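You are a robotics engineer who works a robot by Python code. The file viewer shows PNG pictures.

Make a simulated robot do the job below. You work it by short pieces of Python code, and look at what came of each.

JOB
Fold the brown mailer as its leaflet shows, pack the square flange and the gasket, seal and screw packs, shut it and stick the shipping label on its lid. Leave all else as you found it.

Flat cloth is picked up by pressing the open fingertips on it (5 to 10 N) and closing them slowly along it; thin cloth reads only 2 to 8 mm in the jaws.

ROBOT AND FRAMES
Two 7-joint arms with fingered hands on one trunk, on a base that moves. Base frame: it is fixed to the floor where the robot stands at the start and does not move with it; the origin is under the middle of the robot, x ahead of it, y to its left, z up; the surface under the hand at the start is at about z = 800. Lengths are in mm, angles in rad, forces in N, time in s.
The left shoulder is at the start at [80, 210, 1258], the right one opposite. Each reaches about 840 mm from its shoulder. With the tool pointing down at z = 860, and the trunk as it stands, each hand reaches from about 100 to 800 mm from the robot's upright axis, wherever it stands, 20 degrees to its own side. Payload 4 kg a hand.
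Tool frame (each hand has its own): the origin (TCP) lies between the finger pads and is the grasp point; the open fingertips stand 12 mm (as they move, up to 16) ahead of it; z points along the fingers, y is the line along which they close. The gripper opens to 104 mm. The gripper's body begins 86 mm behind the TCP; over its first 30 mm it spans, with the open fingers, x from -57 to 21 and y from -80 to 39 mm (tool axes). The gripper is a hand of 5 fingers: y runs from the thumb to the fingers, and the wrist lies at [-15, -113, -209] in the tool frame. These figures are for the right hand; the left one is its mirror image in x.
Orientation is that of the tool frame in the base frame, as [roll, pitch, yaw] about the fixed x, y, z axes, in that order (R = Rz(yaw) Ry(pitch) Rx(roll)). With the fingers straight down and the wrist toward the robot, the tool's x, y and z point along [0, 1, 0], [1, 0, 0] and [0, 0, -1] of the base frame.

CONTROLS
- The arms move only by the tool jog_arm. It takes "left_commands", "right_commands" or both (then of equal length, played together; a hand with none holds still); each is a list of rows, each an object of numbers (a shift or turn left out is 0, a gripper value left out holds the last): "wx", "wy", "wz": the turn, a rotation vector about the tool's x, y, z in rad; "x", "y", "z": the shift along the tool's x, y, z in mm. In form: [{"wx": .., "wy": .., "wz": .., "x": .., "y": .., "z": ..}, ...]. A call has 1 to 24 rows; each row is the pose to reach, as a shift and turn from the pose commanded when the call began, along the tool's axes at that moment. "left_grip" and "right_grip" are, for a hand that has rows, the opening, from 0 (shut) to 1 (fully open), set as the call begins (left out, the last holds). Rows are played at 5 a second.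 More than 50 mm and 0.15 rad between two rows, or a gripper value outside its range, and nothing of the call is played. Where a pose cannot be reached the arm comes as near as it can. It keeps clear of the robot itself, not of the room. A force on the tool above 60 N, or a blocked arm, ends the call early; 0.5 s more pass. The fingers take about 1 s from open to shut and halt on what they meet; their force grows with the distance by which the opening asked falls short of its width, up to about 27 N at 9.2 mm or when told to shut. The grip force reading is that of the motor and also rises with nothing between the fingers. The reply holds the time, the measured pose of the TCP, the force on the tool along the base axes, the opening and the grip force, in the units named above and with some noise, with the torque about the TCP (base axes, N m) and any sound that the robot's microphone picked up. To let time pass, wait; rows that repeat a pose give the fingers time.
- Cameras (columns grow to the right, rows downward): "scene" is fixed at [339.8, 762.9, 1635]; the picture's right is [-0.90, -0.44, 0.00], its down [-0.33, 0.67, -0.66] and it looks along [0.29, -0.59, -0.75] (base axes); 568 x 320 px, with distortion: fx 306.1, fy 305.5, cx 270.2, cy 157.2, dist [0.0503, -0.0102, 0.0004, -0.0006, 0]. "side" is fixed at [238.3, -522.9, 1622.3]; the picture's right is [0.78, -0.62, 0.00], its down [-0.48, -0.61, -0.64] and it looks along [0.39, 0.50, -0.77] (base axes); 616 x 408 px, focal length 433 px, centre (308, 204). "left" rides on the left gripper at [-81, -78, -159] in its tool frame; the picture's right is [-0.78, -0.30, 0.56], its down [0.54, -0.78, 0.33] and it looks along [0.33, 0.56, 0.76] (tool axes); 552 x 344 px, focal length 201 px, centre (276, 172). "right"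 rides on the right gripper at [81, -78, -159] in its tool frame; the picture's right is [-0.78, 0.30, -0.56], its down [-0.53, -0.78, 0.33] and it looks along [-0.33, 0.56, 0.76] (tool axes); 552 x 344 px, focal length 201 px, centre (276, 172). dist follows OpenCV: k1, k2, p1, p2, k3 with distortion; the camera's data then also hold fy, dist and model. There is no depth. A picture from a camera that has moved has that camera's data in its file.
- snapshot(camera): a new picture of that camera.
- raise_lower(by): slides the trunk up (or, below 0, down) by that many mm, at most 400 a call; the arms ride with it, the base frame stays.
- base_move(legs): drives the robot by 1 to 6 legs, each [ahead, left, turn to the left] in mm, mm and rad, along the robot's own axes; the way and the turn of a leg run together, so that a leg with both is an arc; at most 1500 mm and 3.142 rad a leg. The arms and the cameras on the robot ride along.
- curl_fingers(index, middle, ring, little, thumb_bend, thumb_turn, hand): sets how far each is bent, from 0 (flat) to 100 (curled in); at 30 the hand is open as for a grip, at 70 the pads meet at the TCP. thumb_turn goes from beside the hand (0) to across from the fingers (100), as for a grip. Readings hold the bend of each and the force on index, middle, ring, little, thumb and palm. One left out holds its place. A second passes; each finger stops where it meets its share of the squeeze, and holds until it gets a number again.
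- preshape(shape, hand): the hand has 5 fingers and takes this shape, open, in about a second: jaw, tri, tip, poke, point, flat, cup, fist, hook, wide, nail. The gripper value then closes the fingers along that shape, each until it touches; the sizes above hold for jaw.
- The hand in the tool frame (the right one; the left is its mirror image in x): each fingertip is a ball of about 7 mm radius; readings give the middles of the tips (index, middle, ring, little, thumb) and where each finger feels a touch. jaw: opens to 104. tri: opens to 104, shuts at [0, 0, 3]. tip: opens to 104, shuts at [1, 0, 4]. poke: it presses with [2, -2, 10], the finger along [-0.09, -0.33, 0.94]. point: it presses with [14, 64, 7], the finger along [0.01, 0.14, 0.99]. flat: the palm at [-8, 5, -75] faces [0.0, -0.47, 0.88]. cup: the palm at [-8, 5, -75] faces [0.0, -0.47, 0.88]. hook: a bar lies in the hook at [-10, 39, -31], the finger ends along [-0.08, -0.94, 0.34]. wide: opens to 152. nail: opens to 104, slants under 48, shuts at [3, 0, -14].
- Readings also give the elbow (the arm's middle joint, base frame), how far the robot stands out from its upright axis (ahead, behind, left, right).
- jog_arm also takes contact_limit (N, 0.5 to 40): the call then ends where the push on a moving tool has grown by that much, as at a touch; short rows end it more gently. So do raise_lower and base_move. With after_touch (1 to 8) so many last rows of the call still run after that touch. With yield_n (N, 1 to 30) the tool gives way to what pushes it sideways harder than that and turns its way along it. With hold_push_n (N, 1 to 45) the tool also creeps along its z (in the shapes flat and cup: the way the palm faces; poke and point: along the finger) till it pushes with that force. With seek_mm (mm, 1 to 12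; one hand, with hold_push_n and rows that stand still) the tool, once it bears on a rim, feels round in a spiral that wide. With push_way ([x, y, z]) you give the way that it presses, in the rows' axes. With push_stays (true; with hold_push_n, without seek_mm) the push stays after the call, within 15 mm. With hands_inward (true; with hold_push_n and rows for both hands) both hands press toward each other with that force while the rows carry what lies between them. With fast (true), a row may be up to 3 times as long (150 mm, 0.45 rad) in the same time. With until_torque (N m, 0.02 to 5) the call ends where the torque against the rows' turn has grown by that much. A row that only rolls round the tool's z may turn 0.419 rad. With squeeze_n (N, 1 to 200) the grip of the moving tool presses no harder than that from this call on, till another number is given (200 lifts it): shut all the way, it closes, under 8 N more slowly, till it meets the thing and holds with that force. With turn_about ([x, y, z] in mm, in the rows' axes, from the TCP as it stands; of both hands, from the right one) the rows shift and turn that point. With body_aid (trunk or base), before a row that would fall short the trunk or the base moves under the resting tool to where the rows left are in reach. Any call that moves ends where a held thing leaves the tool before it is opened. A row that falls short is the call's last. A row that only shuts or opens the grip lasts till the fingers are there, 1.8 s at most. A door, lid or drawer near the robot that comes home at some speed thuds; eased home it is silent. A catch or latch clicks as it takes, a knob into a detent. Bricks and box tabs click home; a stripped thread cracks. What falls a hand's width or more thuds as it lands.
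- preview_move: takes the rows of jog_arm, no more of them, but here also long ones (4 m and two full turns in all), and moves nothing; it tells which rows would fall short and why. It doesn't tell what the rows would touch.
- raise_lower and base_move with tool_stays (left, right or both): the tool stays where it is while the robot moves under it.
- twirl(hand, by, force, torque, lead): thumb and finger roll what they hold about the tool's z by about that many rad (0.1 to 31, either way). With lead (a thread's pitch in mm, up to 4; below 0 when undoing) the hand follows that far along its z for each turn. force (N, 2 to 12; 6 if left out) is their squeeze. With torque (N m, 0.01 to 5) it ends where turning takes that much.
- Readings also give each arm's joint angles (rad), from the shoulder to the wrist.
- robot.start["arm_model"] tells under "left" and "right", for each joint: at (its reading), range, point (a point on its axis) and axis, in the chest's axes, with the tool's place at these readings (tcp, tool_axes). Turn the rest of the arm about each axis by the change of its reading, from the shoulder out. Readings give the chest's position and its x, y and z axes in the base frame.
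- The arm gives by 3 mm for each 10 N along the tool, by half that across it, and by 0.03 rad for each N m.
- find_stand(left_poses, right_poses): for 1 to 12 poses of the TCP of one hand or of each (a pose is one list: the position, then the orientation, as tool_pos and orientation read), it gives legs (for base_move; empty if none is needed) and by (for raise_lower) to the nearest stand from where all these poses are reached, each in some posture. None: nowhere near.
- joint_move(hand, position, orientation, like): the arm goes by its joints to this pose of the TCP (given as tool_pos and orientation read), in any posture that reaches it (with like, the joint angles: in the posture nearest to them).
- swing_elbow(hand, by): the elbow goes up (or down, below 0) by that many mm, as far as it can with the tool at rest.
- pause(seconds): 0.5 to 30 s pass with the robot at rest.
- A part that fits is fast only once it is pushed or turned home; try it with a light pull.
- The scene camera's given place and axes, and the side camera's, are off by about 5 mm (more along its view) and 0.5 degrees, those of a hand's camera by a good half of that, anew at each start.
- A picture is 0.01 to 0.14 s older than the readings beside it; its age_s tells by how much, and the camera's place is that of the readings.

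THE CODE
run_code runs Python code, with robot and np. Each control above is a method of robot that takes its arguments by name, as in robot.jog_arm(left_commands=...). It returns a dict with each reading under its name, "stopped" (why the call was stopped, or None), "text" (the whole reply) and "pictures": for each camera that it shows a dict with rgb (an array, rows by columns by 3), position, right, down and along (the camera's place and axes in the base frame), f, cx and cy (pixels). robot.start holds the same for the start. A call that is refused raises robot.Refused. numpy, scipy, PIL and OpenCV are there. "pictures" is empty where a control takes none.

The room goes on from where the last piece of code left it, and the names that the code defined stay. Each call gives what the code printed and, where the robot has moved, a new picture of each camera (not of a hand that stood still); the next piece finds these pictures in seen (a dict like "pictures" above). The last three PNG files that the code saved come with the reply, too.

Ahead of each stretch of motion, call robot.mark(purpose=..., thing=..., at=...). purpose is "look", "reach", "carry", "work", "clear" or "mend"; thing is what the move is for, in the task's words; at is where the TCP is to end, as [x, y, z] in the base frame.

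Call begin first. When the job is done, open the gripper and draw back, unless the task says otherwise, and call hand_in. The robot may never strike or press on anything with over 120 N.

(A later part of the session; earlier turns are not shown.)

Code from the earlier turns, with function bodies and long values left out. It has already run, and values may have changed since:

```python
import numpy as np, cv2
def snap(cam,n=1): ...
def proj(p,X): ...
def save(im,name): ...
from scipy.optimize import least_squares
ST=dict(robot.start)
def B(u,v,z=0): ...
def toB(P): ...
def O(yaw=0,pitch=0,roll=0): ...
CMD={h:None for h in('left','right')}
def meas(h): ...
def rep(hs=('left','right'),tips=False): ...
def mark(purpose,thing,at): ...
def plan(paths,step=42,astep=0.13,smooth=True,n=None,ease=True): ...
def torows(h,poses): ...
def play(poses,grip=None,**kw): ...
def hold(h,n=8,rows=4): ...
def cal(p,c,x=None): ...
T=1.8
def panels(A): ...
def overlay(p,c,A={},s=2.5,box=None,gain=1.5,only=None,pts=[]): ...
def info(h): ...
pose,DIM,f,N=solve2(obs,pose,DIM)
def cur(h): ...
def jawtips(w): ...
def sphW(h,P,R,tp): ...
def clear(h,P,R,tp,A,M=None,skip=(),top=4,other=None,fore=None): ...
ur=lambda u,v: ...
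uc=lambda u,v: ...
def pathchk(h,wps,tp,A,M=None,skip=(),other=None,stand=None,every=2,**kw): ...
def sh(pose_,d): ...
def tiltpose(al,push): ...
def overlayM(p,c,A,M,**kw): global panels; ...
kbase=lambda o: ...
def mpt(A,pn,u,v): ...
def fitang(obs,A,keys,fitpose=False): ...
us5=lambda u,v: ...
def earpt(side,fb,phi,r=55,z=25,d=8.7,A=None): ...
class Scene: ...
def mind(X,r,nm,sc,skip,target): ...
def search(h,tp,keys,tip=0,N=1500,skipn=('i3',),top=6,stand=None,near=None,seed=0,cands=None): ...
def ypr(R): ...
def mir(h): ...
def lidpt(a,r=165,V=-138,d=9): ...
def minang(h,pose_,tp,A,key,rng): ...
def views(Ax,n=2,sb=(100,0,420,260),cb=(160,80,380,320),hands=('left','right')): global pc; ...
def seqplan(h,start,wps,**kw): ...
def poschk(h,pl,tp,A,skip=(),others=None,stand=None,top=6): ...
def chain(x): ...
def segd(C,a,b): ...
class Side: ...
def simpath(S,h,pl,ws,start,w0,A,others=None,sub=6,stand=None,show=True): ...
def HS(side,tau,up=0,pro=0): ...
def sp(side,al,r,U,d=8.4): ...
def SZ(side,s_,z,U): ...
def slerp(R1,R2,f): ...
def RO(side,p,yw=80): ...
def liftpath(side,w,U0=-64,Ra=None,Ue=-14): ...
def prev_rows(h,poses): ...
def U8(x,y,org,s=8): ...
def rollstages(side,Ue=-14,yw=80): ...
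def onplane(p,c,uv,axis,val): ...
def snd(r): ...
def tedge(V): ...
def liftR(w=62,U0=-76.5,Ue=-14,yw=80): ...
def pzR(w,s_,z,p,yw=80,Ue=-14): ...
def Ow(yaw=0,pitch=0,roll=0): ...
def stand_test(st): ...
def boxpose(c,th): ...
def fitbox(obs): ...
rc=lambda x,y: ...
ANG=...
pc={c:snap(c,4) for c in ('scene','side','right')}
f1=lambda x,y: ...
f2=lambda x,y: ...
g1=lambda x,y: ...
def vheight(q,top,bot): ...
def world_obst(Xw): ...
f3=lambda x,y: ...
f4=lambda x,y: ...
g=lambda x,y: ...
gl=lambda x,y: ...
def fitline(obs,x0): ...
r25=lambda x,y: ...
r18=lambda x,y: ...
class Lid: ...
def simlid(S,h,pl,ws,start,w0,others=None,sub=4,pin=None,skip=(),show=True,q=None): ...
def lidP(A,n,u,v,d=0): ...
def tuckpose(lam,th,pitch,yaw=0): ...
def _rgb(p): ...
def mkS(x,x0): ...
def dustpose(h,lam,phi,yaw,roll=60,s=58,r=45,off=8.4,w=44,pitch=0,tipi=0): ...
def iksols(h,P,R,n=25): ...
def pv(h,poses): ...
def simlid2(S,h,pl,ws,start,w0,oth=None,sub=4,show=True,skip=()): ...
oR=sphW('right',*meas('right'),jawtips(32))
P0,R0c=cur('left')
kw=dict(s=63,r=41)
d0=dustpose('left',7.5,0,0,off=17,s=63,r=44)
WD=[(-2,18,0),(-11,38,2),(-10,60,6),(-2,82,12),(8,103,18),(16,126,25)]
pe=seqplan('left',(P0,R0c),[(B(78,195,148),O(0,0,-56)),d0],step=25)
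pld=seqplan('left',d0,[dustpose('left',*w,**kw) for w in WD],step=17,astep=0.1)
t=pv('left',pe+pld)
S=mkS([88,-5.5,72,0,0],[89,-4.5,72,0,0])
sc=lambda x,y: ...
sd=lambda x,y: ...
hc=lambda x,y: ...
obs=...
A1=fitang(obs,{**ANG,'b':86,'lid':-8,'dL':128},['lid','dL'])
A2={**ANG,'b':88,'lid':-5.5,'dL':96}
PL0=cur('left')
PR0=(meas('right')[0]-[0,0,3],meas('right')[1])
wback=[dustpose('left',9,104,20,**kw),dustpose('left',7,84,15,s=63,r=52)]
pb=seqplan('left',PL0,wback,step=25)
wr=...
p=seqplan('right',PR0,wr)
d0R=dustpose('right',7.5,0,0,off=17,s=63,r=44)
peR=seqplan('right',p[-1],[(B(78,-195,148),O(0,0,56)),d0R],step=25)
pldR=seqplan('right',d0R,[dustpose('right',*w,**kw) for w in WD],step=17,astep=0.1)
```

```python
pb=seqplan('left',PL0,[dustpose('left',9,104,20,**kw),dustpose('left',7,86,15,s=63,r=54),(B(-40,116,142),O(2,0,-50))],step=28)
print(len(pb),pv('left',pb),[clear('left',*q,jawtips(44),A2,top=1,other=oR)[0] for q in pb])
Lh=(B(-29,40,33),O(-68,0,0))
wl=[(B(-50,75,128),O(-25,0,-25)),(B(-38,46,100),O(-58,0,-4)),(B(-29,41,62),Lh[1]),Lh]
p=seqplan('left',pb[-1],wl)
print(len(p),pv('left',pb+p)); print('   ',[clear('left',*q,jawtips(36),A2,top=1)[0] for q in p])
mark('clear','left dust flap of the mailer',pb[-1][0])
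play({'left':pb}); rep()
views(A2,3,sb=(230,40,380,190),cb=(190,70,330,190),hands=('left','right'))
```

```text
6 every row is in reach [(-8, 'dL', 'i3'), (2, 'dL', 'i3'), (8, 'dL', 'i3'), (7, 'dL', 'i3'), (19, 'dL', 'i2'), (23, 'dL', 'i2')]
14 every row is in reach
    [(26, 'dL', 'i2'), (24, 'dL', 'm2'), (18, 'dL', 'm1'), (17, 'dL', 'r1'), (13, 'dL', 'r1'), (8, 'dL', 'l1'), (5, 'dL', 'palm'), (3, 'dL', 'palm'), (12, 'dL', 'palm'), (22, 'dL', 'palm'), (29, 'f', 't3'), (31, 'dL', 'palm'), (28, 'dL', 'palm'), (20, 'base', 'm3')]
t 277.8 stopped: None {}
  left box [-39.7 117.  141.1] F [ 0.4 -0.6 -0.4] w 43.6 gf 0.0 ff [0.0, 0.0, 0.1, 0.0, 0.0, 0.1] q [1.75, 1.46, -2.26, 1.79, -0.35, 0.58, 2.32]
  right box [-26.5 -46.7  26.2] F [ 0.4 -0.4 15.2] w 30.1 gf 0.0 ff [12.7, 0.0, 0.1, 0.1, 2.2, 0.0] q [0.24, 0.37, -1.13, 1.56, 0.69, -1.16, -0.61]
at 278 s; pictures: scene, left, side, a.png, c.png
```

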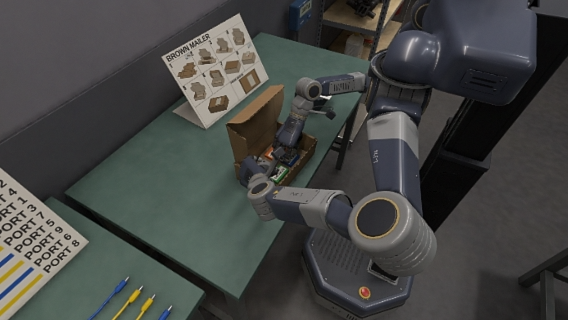

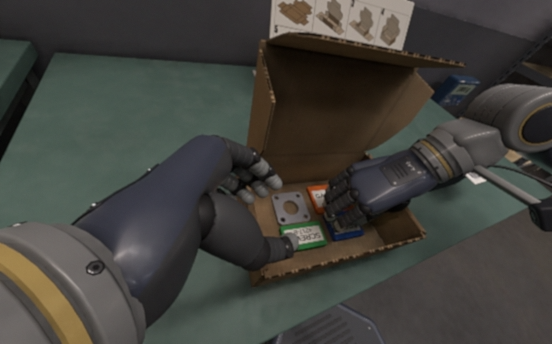

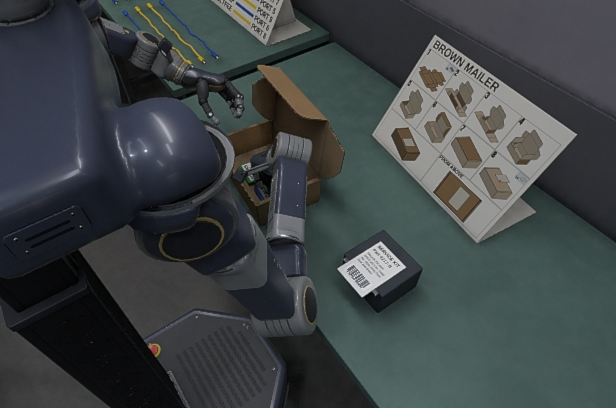

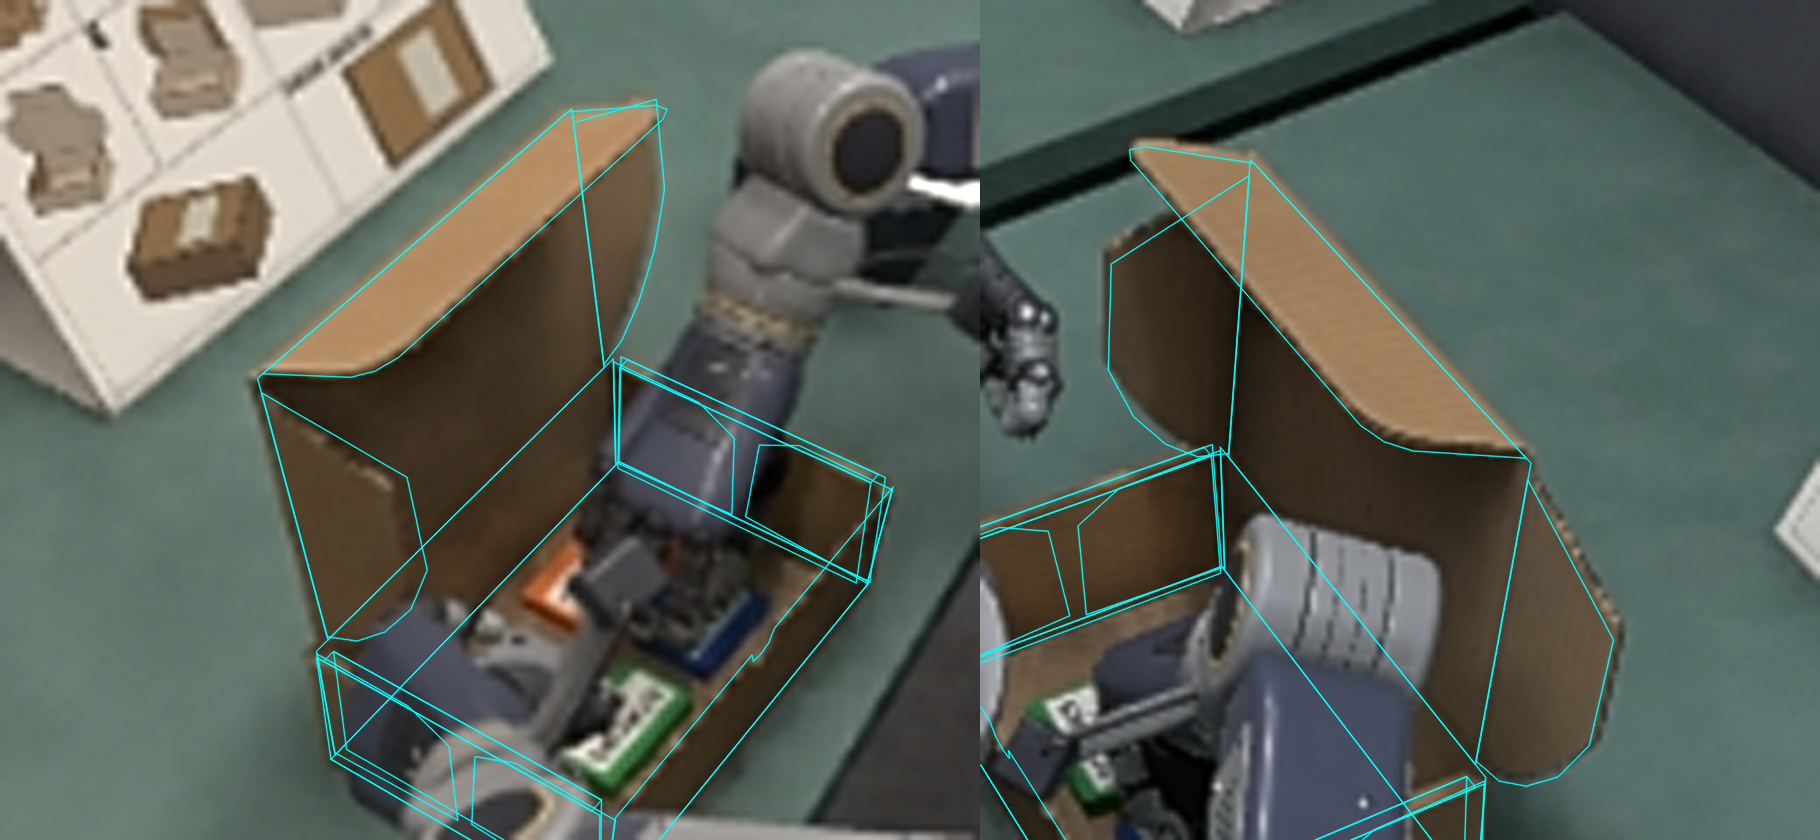

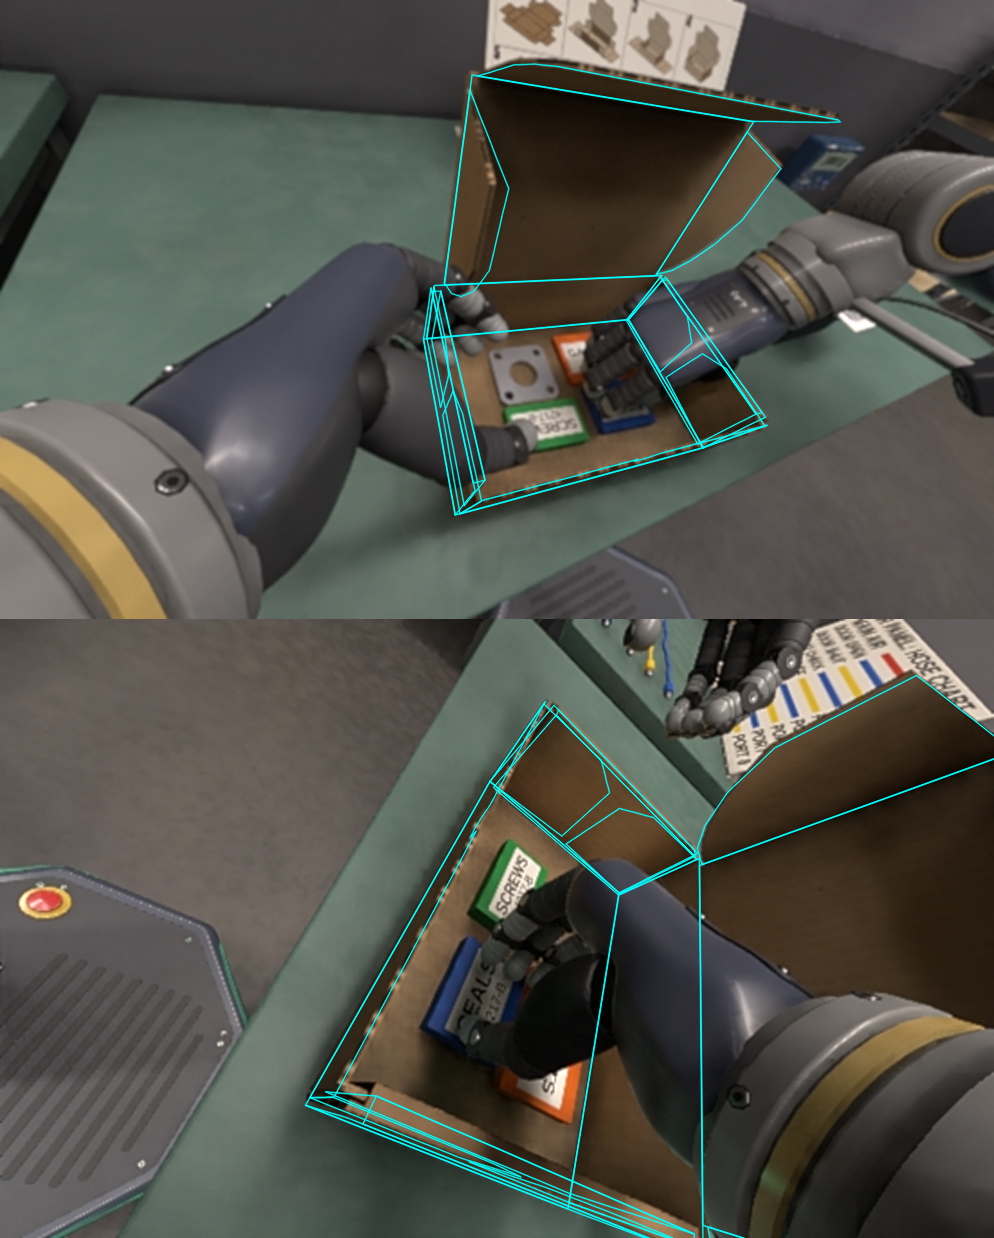

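```python
pc={c:snap(c,4) for c in ('scene','side','left','right')}
def crop(c,box,s,A=None):
    return overlay(pc[c],c,A,s=s,box=box,gain=1.6)
a=crop('scene',(215,105,285,175),12); b=crop('left',(225,25,325,195),840/170); c_=crop('side',(240,55,310,135),10.5)
save(np.hstack([a[:840],b[:840],c_[:840]]),'b.png'); print(a.shape,b.shape,c_.shape)
```

```text
(840, 840, 3) (840, 494, 3) (840, 735, 3)
at 278 s; pictures: none, as the robot has not moved
```

View /tmp/b.png

```text
The path /tmp/b.png does not exist. Please provide a valid path.
```

```python
save(np.hstack([a[:840],b[:840],c_[:840]])[:,:2000],'a.png')
```

```text
at 278 s; pictures: a.png
```

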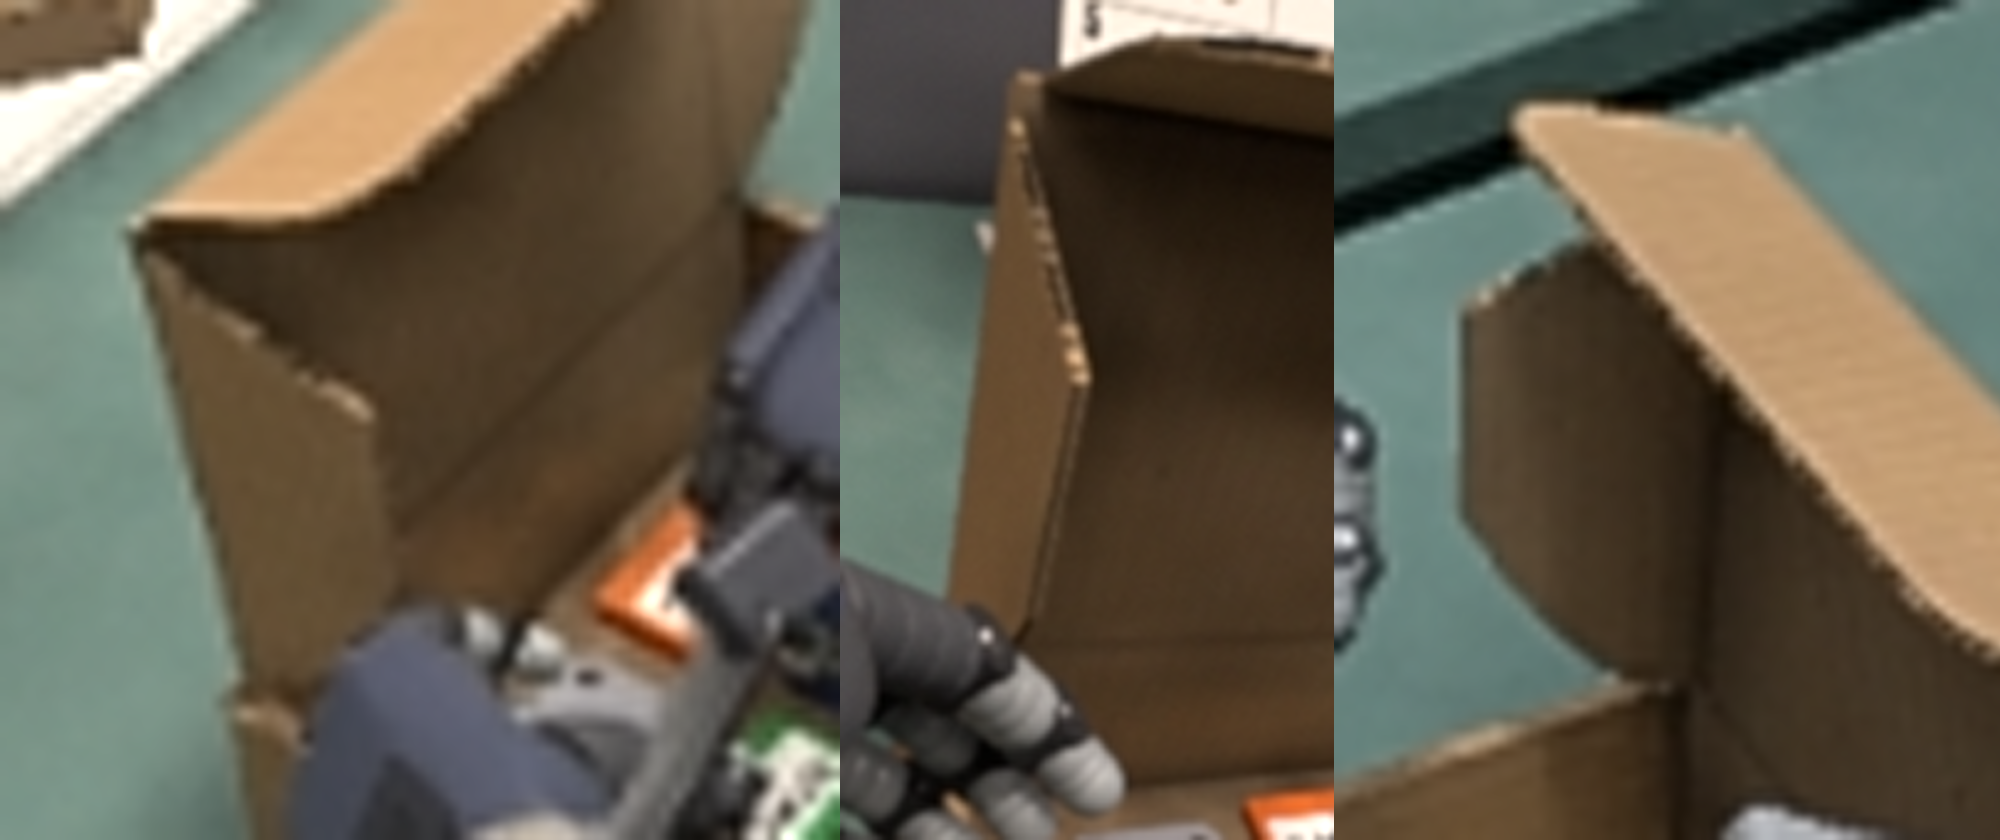

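```python
s1=lambda x,y:U8(x,y,(215,105),12); l1=lambda x,y:U8(x-840,y,(225,25),840/170); d1=lambda x,y:U8(x-1334,y,(240,55),10.5)
def relfit(c,n,pts,A):
    def res(x):
        pn=panels({**A,n:x[0]}); o=[]
        for u,v,uv in pts: o+=list(proj(cal(pc[c],c),B(*(pn[n][0]@np.array([u,v,T/2+.2,1]))[:3]))+x[1:3]-uv)
        return o
    s=least_squares(res,[A[n],0,0]); print(c,np.round(s.x,1),np.round(s.fun,1))
A2['lid']=-6
relfit('left','dL',[(303,114.4,l1(1015,122)),(278,182,l1(1081,380)),(225,182,l1(1034,630))],A2)
relfit('scene','dL',[(303,114.4,s1(148,250)),(278,182,s1(371,416)),(225,182,s1(392,598))],A2)
obs=[('left',pc['left'],'dL',278,182,l1(1081,380)),('left',pc['left'],'dL',225,182,l1(1034,630)),('left',pc['left'],'dL',303,114.4,l1(1015,122)),
('scene',pc['scene'],'dL',278,182,s1(371,416)),('scene',pc['scene'],'dL',225,182,s1(392,598)),('scene',pc['scene'],'lid',DIM['lid'],114.4,s1(133,232)),
('side',pc['side'],'dL',278,182,d1(1464,310)),('side',pc['side'],'dL',225,182,d1(1464,515)),('side',pc['side'],'lid',DIM['lid'],114.4,d1(1740,135))]
A3=fitang(obs,A2,['lid','dL'])
A3=fitang(obs,A2,['lid','dL'],True)
```

```text
left [89.  -0.3  0.3] [ 0.1  0.5 -0.1  1.6  0.  -2.1]
scene [84.5  0.3 -0.1] [-0.   0.  -0.7  0.9  0.7 -0.9]
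{'lid': -6.2, 'dL': 88.7} [] res [-0.3, 0.8, -0.0, -2.8, 0.3, 0.0, 0.0, -0.1, 1.4, -1.9, 0.2, -0.5, -0.0, 0.3, -0.8, -0.2, 0.3, 0.4]
{'lid': -6.3, 'dL': 91.9} [627.9 134.4 -11.3] res [-0.2, 0.8, -0.2, -2.7, -0.2, 0.0, 0.1, -0.1, 1.4, -1.8, 0.1, -0.4, -0.1, 0.3, -0.9, -0.3, 0.2, 0.4]
at 278 s; pictures: none, as the robot has not moved
```

```python
ANG.update(b=88,lid=-6.2,dL=88.7,tuck=71.5)
PR0=(meas('right')[0]-[0,0,2],meas('right')[1]); CMD['right']=None
wl=[(B(-55,80,130),O(-22,0,-28)),(B(-44,48,104),O(-56,0,-5)),(B(-30,41,62),Lh[1]),Lh]
wr=[(B(-32,-50,68),O(90,-0.8)),(B(-40,-76,115),O(82,0,3)),(B(-28,-160,140),O(45,0,28)),(B(40,-215,158),O(10,0,48)),(B(72,-210,157),O(0,0,53))]
pl=plan({'left':wl,'right':wr})
print(toB(cur('right')[0]),len(pl['left']))
for a_,b_ in zip(pl['left'],pl['right']):
    o=sphW('right',*b_,jawtips(40))
    cl=clear('left',*a_,jawtips(34),ANG,top=30,other=o)
    print(toB(a_[0]).round(),toB(b_[0]).round(),cl[0],[c for c in cl if c[1]=='other'],clear('right',*b_,jawtips(44),ANG,top=1))
print(robot.preview_move(left_commands=torows('left',pl['left']),right_commands=torows('right',pl['right']))['text'])
```

```text
[-26.6 -46.5  17.1] 17
[-42. 113. 140.] [-28. -47.  37.] (26, 'dL', 'i2') [(101, 'other', 'i3')] [(20, 'iR', 't2')]
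[-46. 106. 139.] [-34. -52.  78.] (24, 'dL', 'm1') [(94, 'other', 'i3')] [(21, 'iR', 't2')]
[-50.  99. 137.] [-40. -72. 112.] (21, 'dL', 'm1') [(105, 'other', 'i3')] [(26, 'iR', 't3')]
[-53.  92. 135.] [-38. -89. 121.] (23, 'dL', 'm1') [(118, 'other', 'i3')] [(31, 'iR', 't3')]
[-55.  86. 133.] [ -36. -104.  127.] (20, 'dL', 'r1') [(129, 'other', 'i3')] [(36, 'pR', 't3')]
[-55.  81. 130.] [ -34. -118.  131.] (19, 'dL', 'r1') [(138, 'other', 'i3')] [(41, 'iR', 'r3')]
[-54.  75. 128.] [ -32. -131.  134.] (14, 'dL', 'l1') [(148, 'other', 'i2')] [(39, 'iR', 'r3')]
[-53.  71. 125.] [ -30. -144.  136.] (11, 'dL', 'palm') [(156, 'other', 'i2')] [(40, 'pR', 'r3')]
[-52.  66. 123.] [ -29. -156.  139.] (9, 'dL', 'palm') [(164, 'other', 'i2')] [(39, 'dR', 'palm')]
[-50.  61. 120.] [ -25. -170.  143.] (13, 'dL', 'palm') [(173, 'other', 'i2')] [(43, 'dR', 'l1')]
[-49.  57. 116.] [ -16. -184.  147.] (22, 'dL', 'palm') [(182, 'other', 'i1')] [(43, 'dR', 'r1')]
[-47.  53. 111.] [  -4. -197.  151.] (29, 'f', 't3') [(192, 'other', 'i1')] [(41, 'dR', 'm1')]
[-44.  49. 105.] [  11. -208.  155.] (27, 'f', 't3') [(203, 'other', 'i1')] [(39, 'dR', 'm2')]
[-40.  45.  94.] [  27. -214.  157.] (27, 'f', 't3') [(209, 'other', 'palm')] [(33, 'dR', 'i2')]
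[-32.  42.  73.] [  43. -215.  158.] (29, 'f', 't2') [(209, 'other', 'palm')] [(23, 'dR', 'i3')]
[-29.  40.  44.] [  64. -211.  157.] (29, 'f', 't2') [(207, 'other', 'palm')] [(13, 'dR', 'i3')]
[-29.  40.  33.] [  72. -210.  157.] (20, 'base', 'm3') [(208, 'other', 'palm')] [(14, 'dR', 'i3')]
every row is in reach
left fingertips at the last pose, as now bent (base frame): [[610.0, 143.0, 830.0], [627.0, 147.0, 830.0], [643.0, 151.0, 834.0], [657.0, 151.0, 846.0], [601.0, 201.0, 831.0]]
right fingertips at the last pose, as now bent (base frame): [[693.0, -87.0, 962.0], [691.0, -97.0, 949.0], [690.0, -111.0, 938.0], [689.0, -129.0, 933.0], [648.0, -85.0, 958.0]]
at 278 s; pictures: scene, side
```

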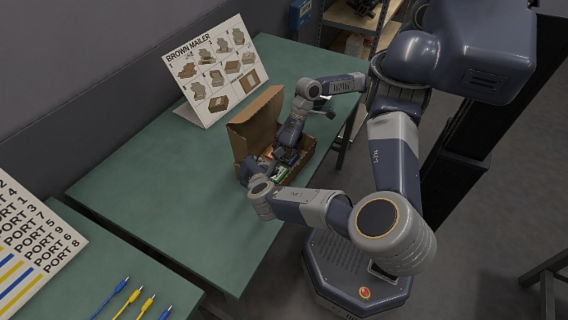

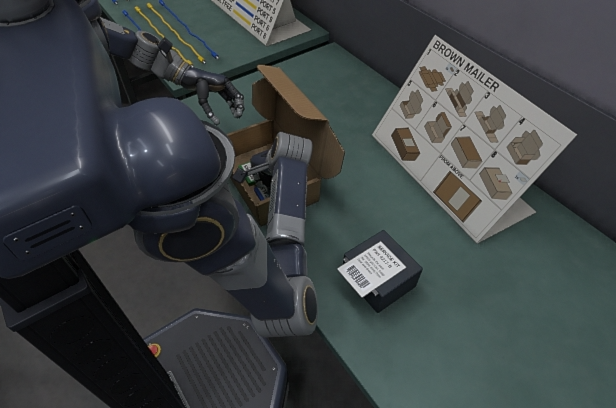

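```python
mark('reach','right dust flap of the mailer',pl['right'][-1][0])
play(pl,grip={'left':0.29,'right':0.42}); rep()
if not ST['stopped']:
    mark('work','mailer (hold it down)',B(-29,40,27))
    hold('left',15,4); rep(); info('left')
views(ANG,3,sb=(200,40,400,240),cb=(190,70,350,230),hands=('left','right'))
```

```text
t 281.8 stopped: None {}
  left box [-29.3  39.7  33.7] F [ 0.3 -0.6 -0.1] w 32.4 gf 0.0 ff [0.0, 0.1, 0.0, 0.1, 0.0, 0.0] q [1.08, 1.49, -2.4, 1.79, -0.99, 0.29, 1.92]
  right box [  70.8 -209.8  160.5] F [ 0.1 -0.4 -0.6] w 44.0 gf 0.0 ff [0.1, 0.0, 0.0, 0.0, 0.1, 0.0] q [0.91, -0.2, -0.69, 2.03, 0.74, -1.24, 0.15]
t 283.1 stopped: None {}
  left box [-28.1  36.5  26.4] F [ 2.3 -3.2 12.9] w 29.0 gf 0.0 ff [12.1, 0.4, 0.1, 0.0, 0.0, 0.0] q [1.07, 1.46, -2.4, 1.77, -0.99, 0.3, 1.9]
  right box [  70.7 -211.8  159.5] F [ 0.8 -0.8  0.3] w 44.0 gf 0.1 ff [0.1, 0.0, 0.0, 0.0, 0.0, 0.1] q [0.91, -0.2, -0.69, 2.03, 0.74, -1.24, 0.15]
  left thumb/index [-33.5  47.1  26.3] [-26.6  17.8  24.5] F [-0.1 -0.1 10.1] ff [12.1, 0.4, 0.1, 0.0, 0.0, 0.0] touch [[-10.4, 17.9, 10.1], [6.7, 16.2, 9.8], None, None, None]
at 283 s; pictures: scene, right, left, side, a.png, c.png
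```

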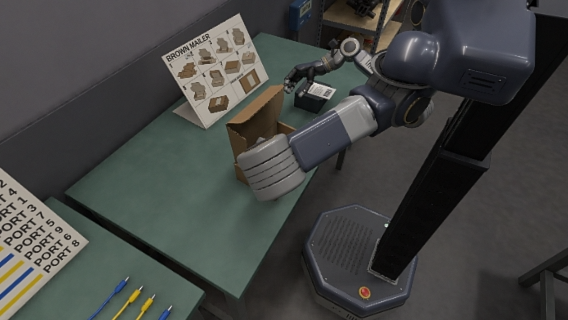

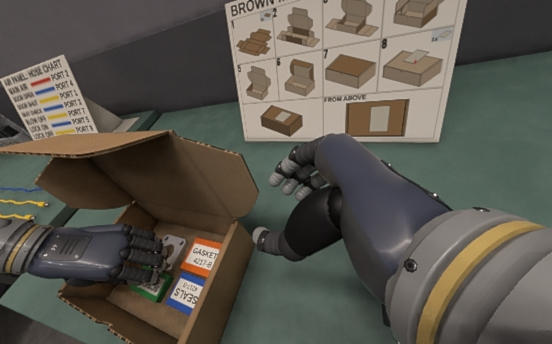

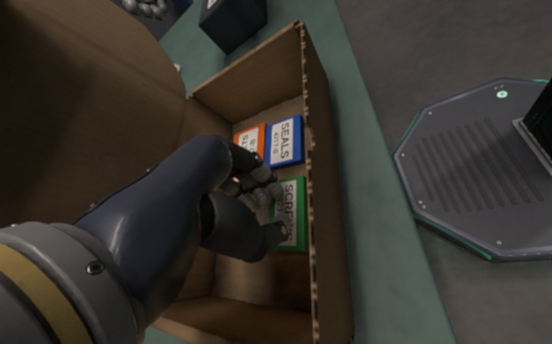

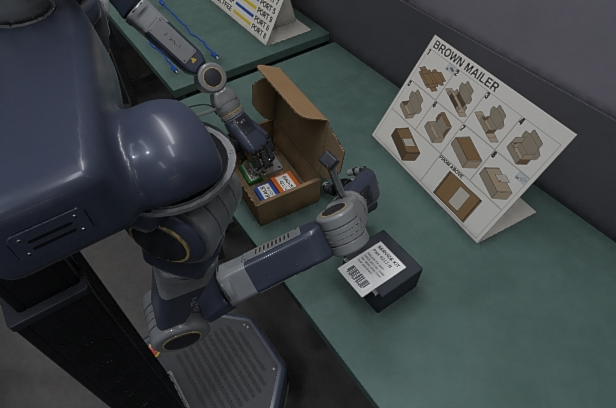

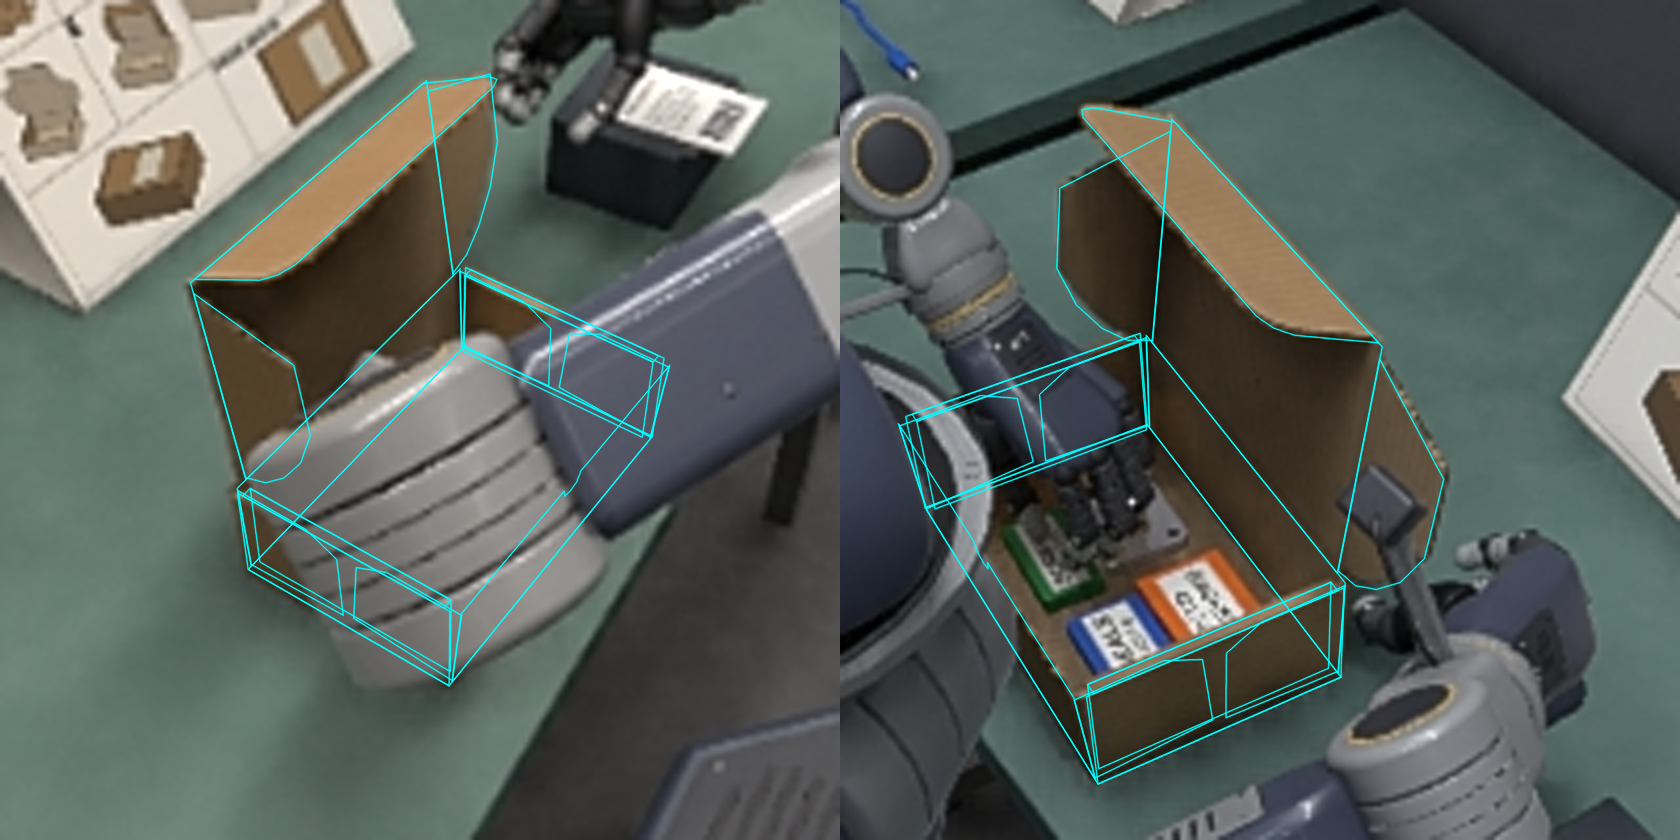

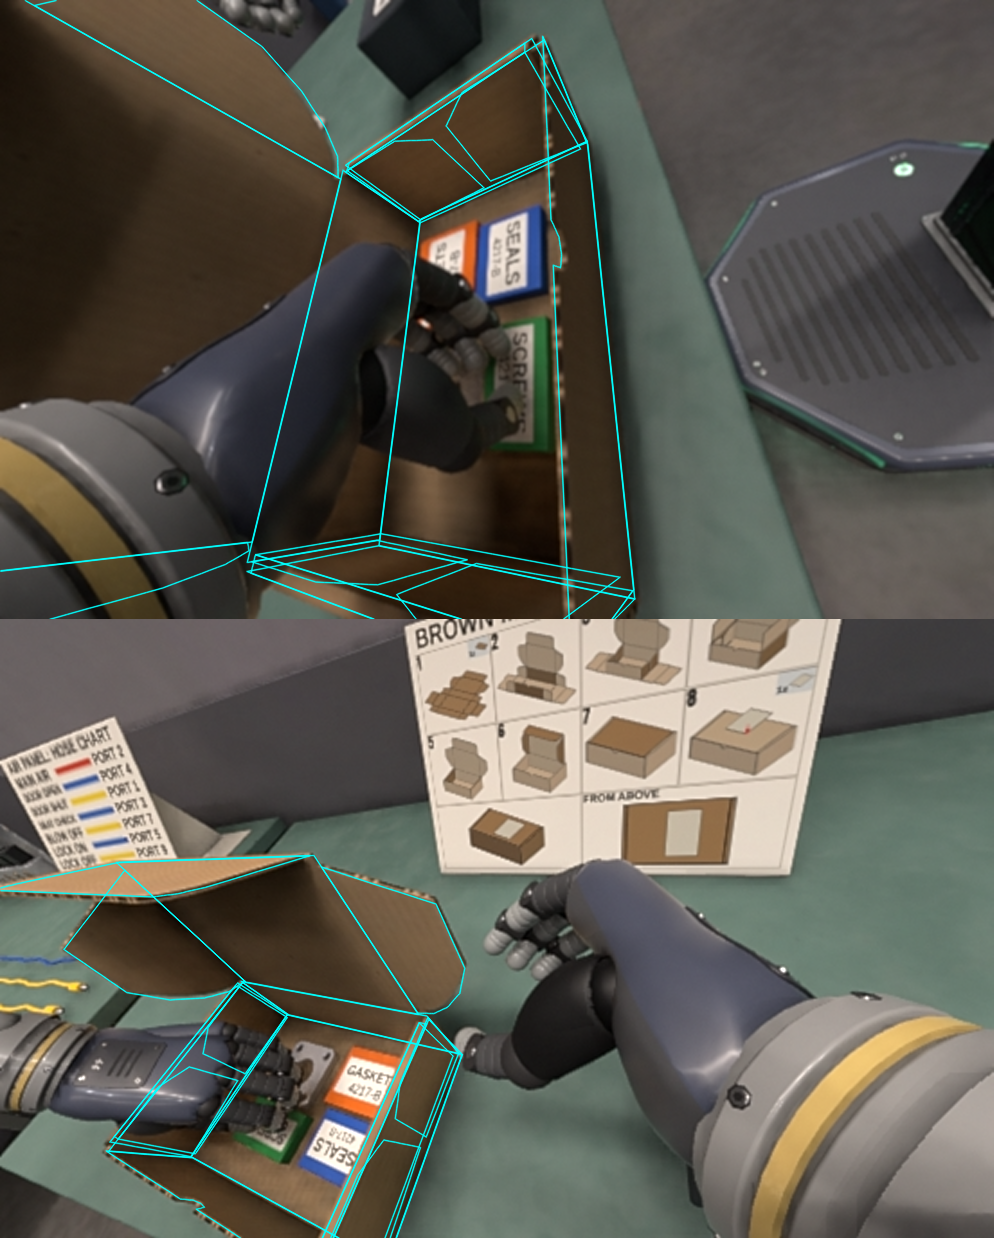

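```python
PR6=pc['right']
oL=sphW('left',*meas('left'),jawtips(30))
P0,R0c=cur('right')
d0R=dustpose('right',8,0,0,off=17,s=63,r=44)
peR=seqplan('right',(P0,R0c),[(B(79,-192,147),O(0,0,57)),d0R],step=25)
pldR=seqplan('right',d0R,[dustpose('right',*w,**kw) for w in WD],step=17,astep=0.1)
t=pv('right',peR+pldR); print(t)
S=mkS([88,-6.2,71.5,88.7,0],[89,-5,71.5,88.7,0]); S.dy=42; S.L=np.array([183.8,171.8,166.5,108.8*.85,108.8*.85])*1.3
tr=simlid2(S,'right',peR+pldR,[44]*len(peR+pldR),(P0,R0c),44,oth=oL)
if t.startswith('every'):
    mark('work','right dust flap of the mailer',pldR[-1][0])
    play({'right':peR+pldR})
    rep(); info('right')
    A1={**ANG,'b':86,'lid':-7.4,'dR':136}
    views(A1,3,sb=(230,40,380,190),cb=(190,70,330,190),hands=('left','right'))
```

```text
every row is in reach
0 [  75. -205.  154.] [89, -5, 71, 89, 0] {} s,r=81,84 [(73, 'holder', 'l1')]
1 [  80. -188.  145.] [89, -5, 71, 89, 0] {} s,r=73,68 [(68, 'holder', 'palm')]
2 [  82. -171.  137.] [89, -5, 71, 89, 0] {} s,r=65,50 [(62, 'pR', 't3')]
3 [  81. -165.  135.] [89, -5, 71, 89, 0] {} s,r=63,44 [(57, 'pR', 't3')]
4 [  73. -165.  136.] [89, -5, 71, 89, 0] {} s,r=63,44 [(58, 'pR', 't3')]
5 [  57. -164.  137.] [90, -2, 71, 89, 4] {'dR:i3': 0.3} s,r=63,43 [(54, 'sR', 'm3')]
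6 [  40. -162.  137.] [91, 6, 71, 89, 14] {'dR:i3': 1.0} s,r=63,41 [(53, 'pR', 'm3')]
7 [  24. -159.  134.] [91, 6, 71, 94, 34] {'dL:Owrist': 0.7, 'dR:i3': 2.3} s,r=62,42 [(49, 'pR', 'm3')]
8 [  11. -150.  132.] [91, 6, 71, 91, 54] {'dL:Owrist': 0.4, 'dR:i3': 2.8} s,r=61,44 [(42, 'pR', 'r3')]
9 [   8. -135.  134.] [91, 6, 71, 89, 72] {'dR:i3': 3.2} s,r=64,38 [(34, 'pR', 'r3')]
10 [  13. -121.  139.] [89, -5, 71, 89, 90] {'dR:i3': 2.6} s,r=60,46 [(32, 'pR', 'r3')]
11 [  24. -109.  143.] [85, -10, 71, 89, 102] {'dR:i3': 2.5} s,r=58,49 [(33, 'pR', 'r3')]
12 [ 33. -96. 145.] [85, -16, 71, 89, 115] {'dR:i3': 2.5} s,r=57,49 [(32, 'pR', 'l3')]
13 [ 37. -91. 146.] [85, -18, 71, 89, 119] {'dR:i3': 2.4} s,r=57,50 [(31, 'pR', 'l3')]
t 288.1 stopped: None {}
  left box [-29.1  40.4  27.6] F [-0.1  0.6 12.8] w 31.6 gf 0.1 ff [4.0, 1.8, 0.0, 0.1, 7.2, 0.0] q [1.07, 1.48, -2.41, 1.77, -0.99, 0.29, 1.91]
  right box [ 35.8 -92.5 148.5] F [-1.8 -3.5 -0.4] w 42.9 gf 0.0 ff [3.0, 0.0, 0.0, 0.1, 0.0, 0.0] q [0.48, -0.56, -0.91, 1.97, -0.47, -0.44, 1.28]
  right thumb/index [  9.4 -77.8 147.6] [ 63.3 -98.2 152.7] F [-1.8 -3.5 -0.4] ff [3.0, 0.0, 0.0, 0.1, 0.0, 0.0] touch [[10.4, 29.5, 12.0], None, None, None, None]
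at 288 s; pictures: scene, right, left, side, a.png, c.png
```

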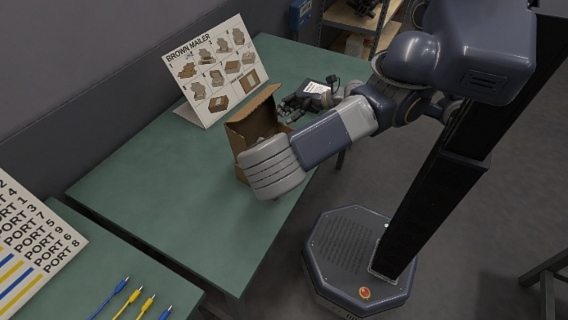

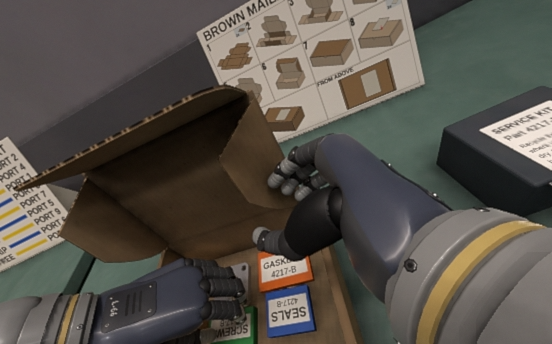

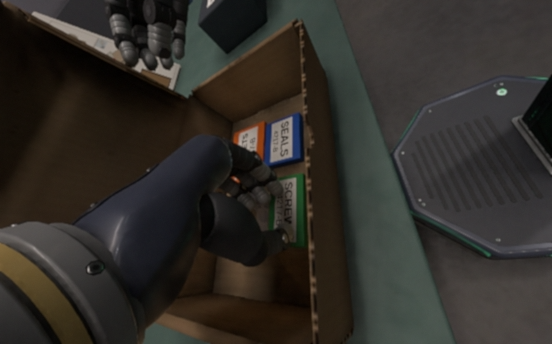

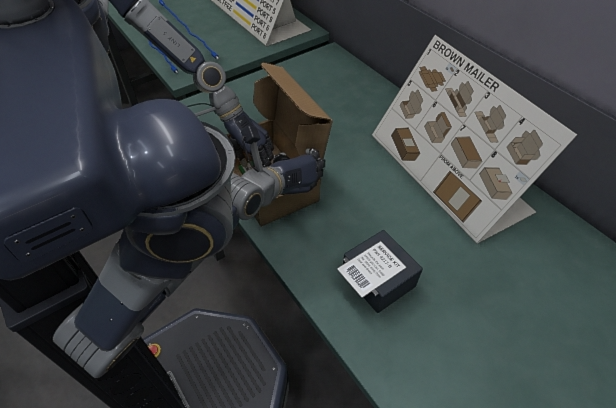

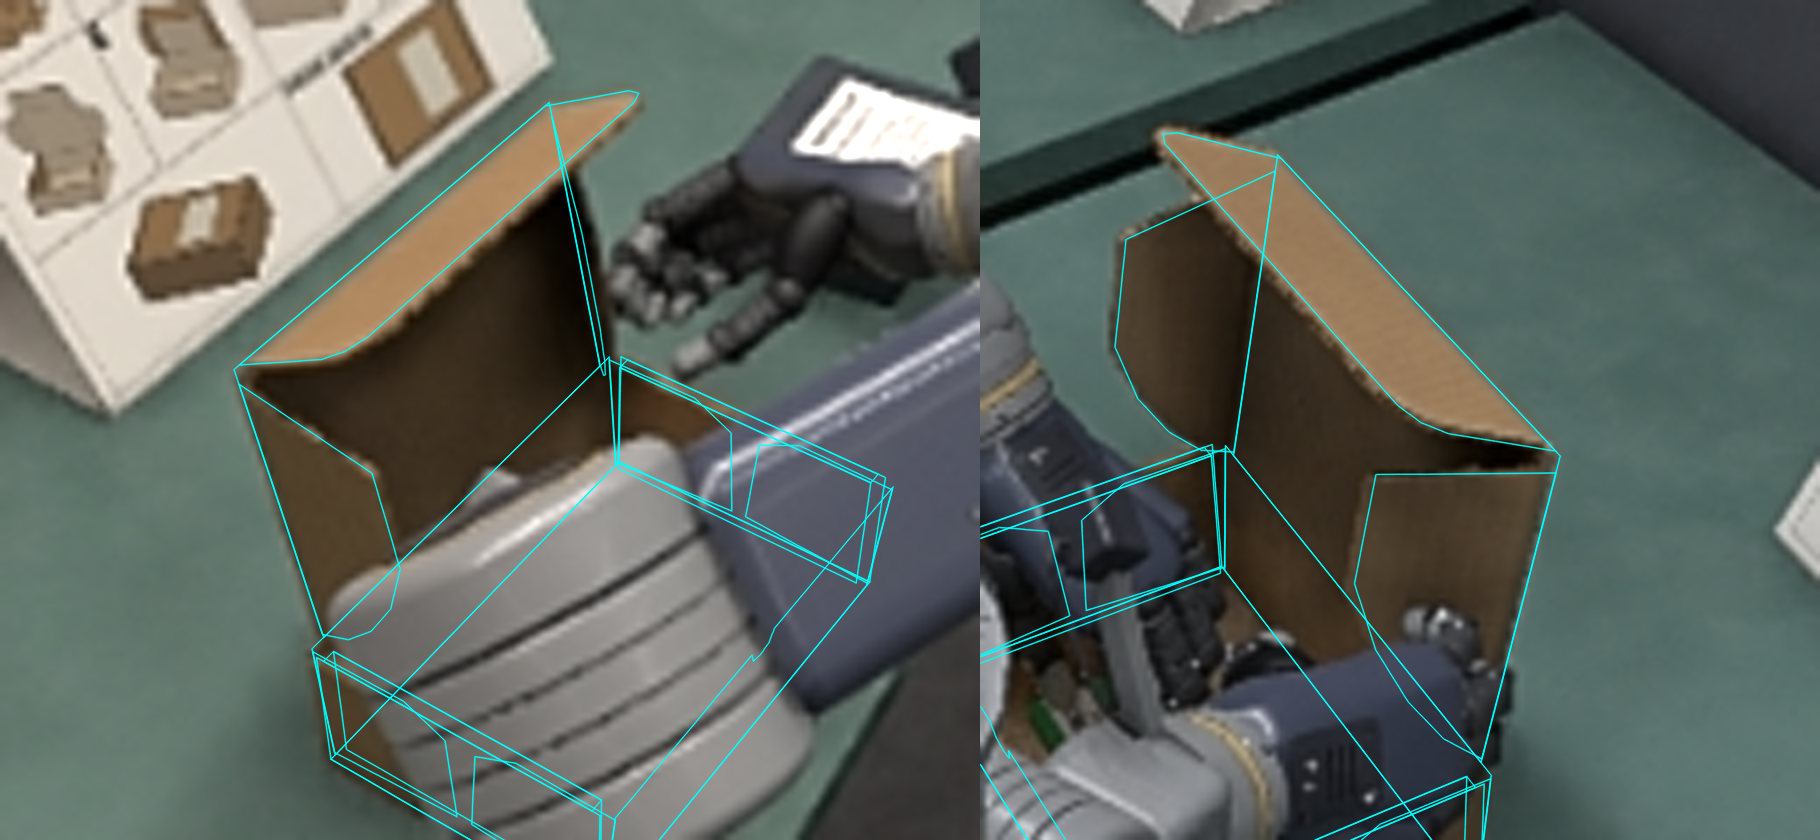

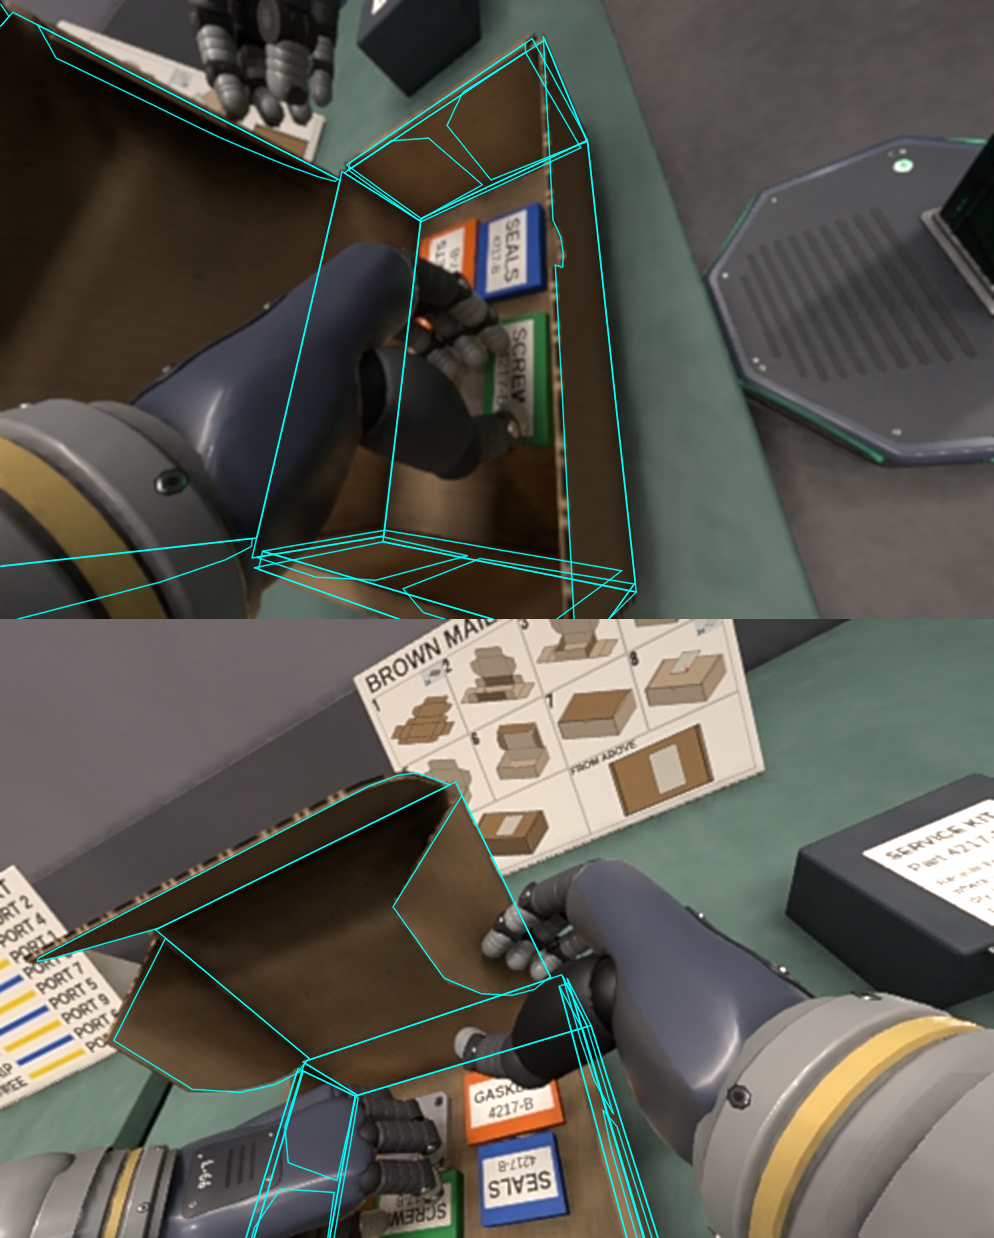

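```python
a=crop('right',(205,75,325,225),5.6); b=crop('side',(285,110,345,185),11.2); c_=crop('scene',(255,85,295,135),16.8)
print(a.shape,b.shape,c_.shape)
im1=np.hstack([a[:840],b[:840],c_[:840]])
A1={**ANG,'b':86,'lid':-7.0,'dR':132}
a=crop('right',(205,75,325,225),5.6,A1); b=crop('side',(285,110,345,185),11.2,A1); c_=crop('scene',(255,85,295,135),16.8,A1)
save(im1[:,:2000],'a.png'); save(np.hstack([a[:840],b[:840],c_[:840]])[:,:2000],'c.png')
```

```text
(840, 672, 3) (840, 672, 3) (840, 672, 3)
at 288 s; pictures: a.png, c.png
```

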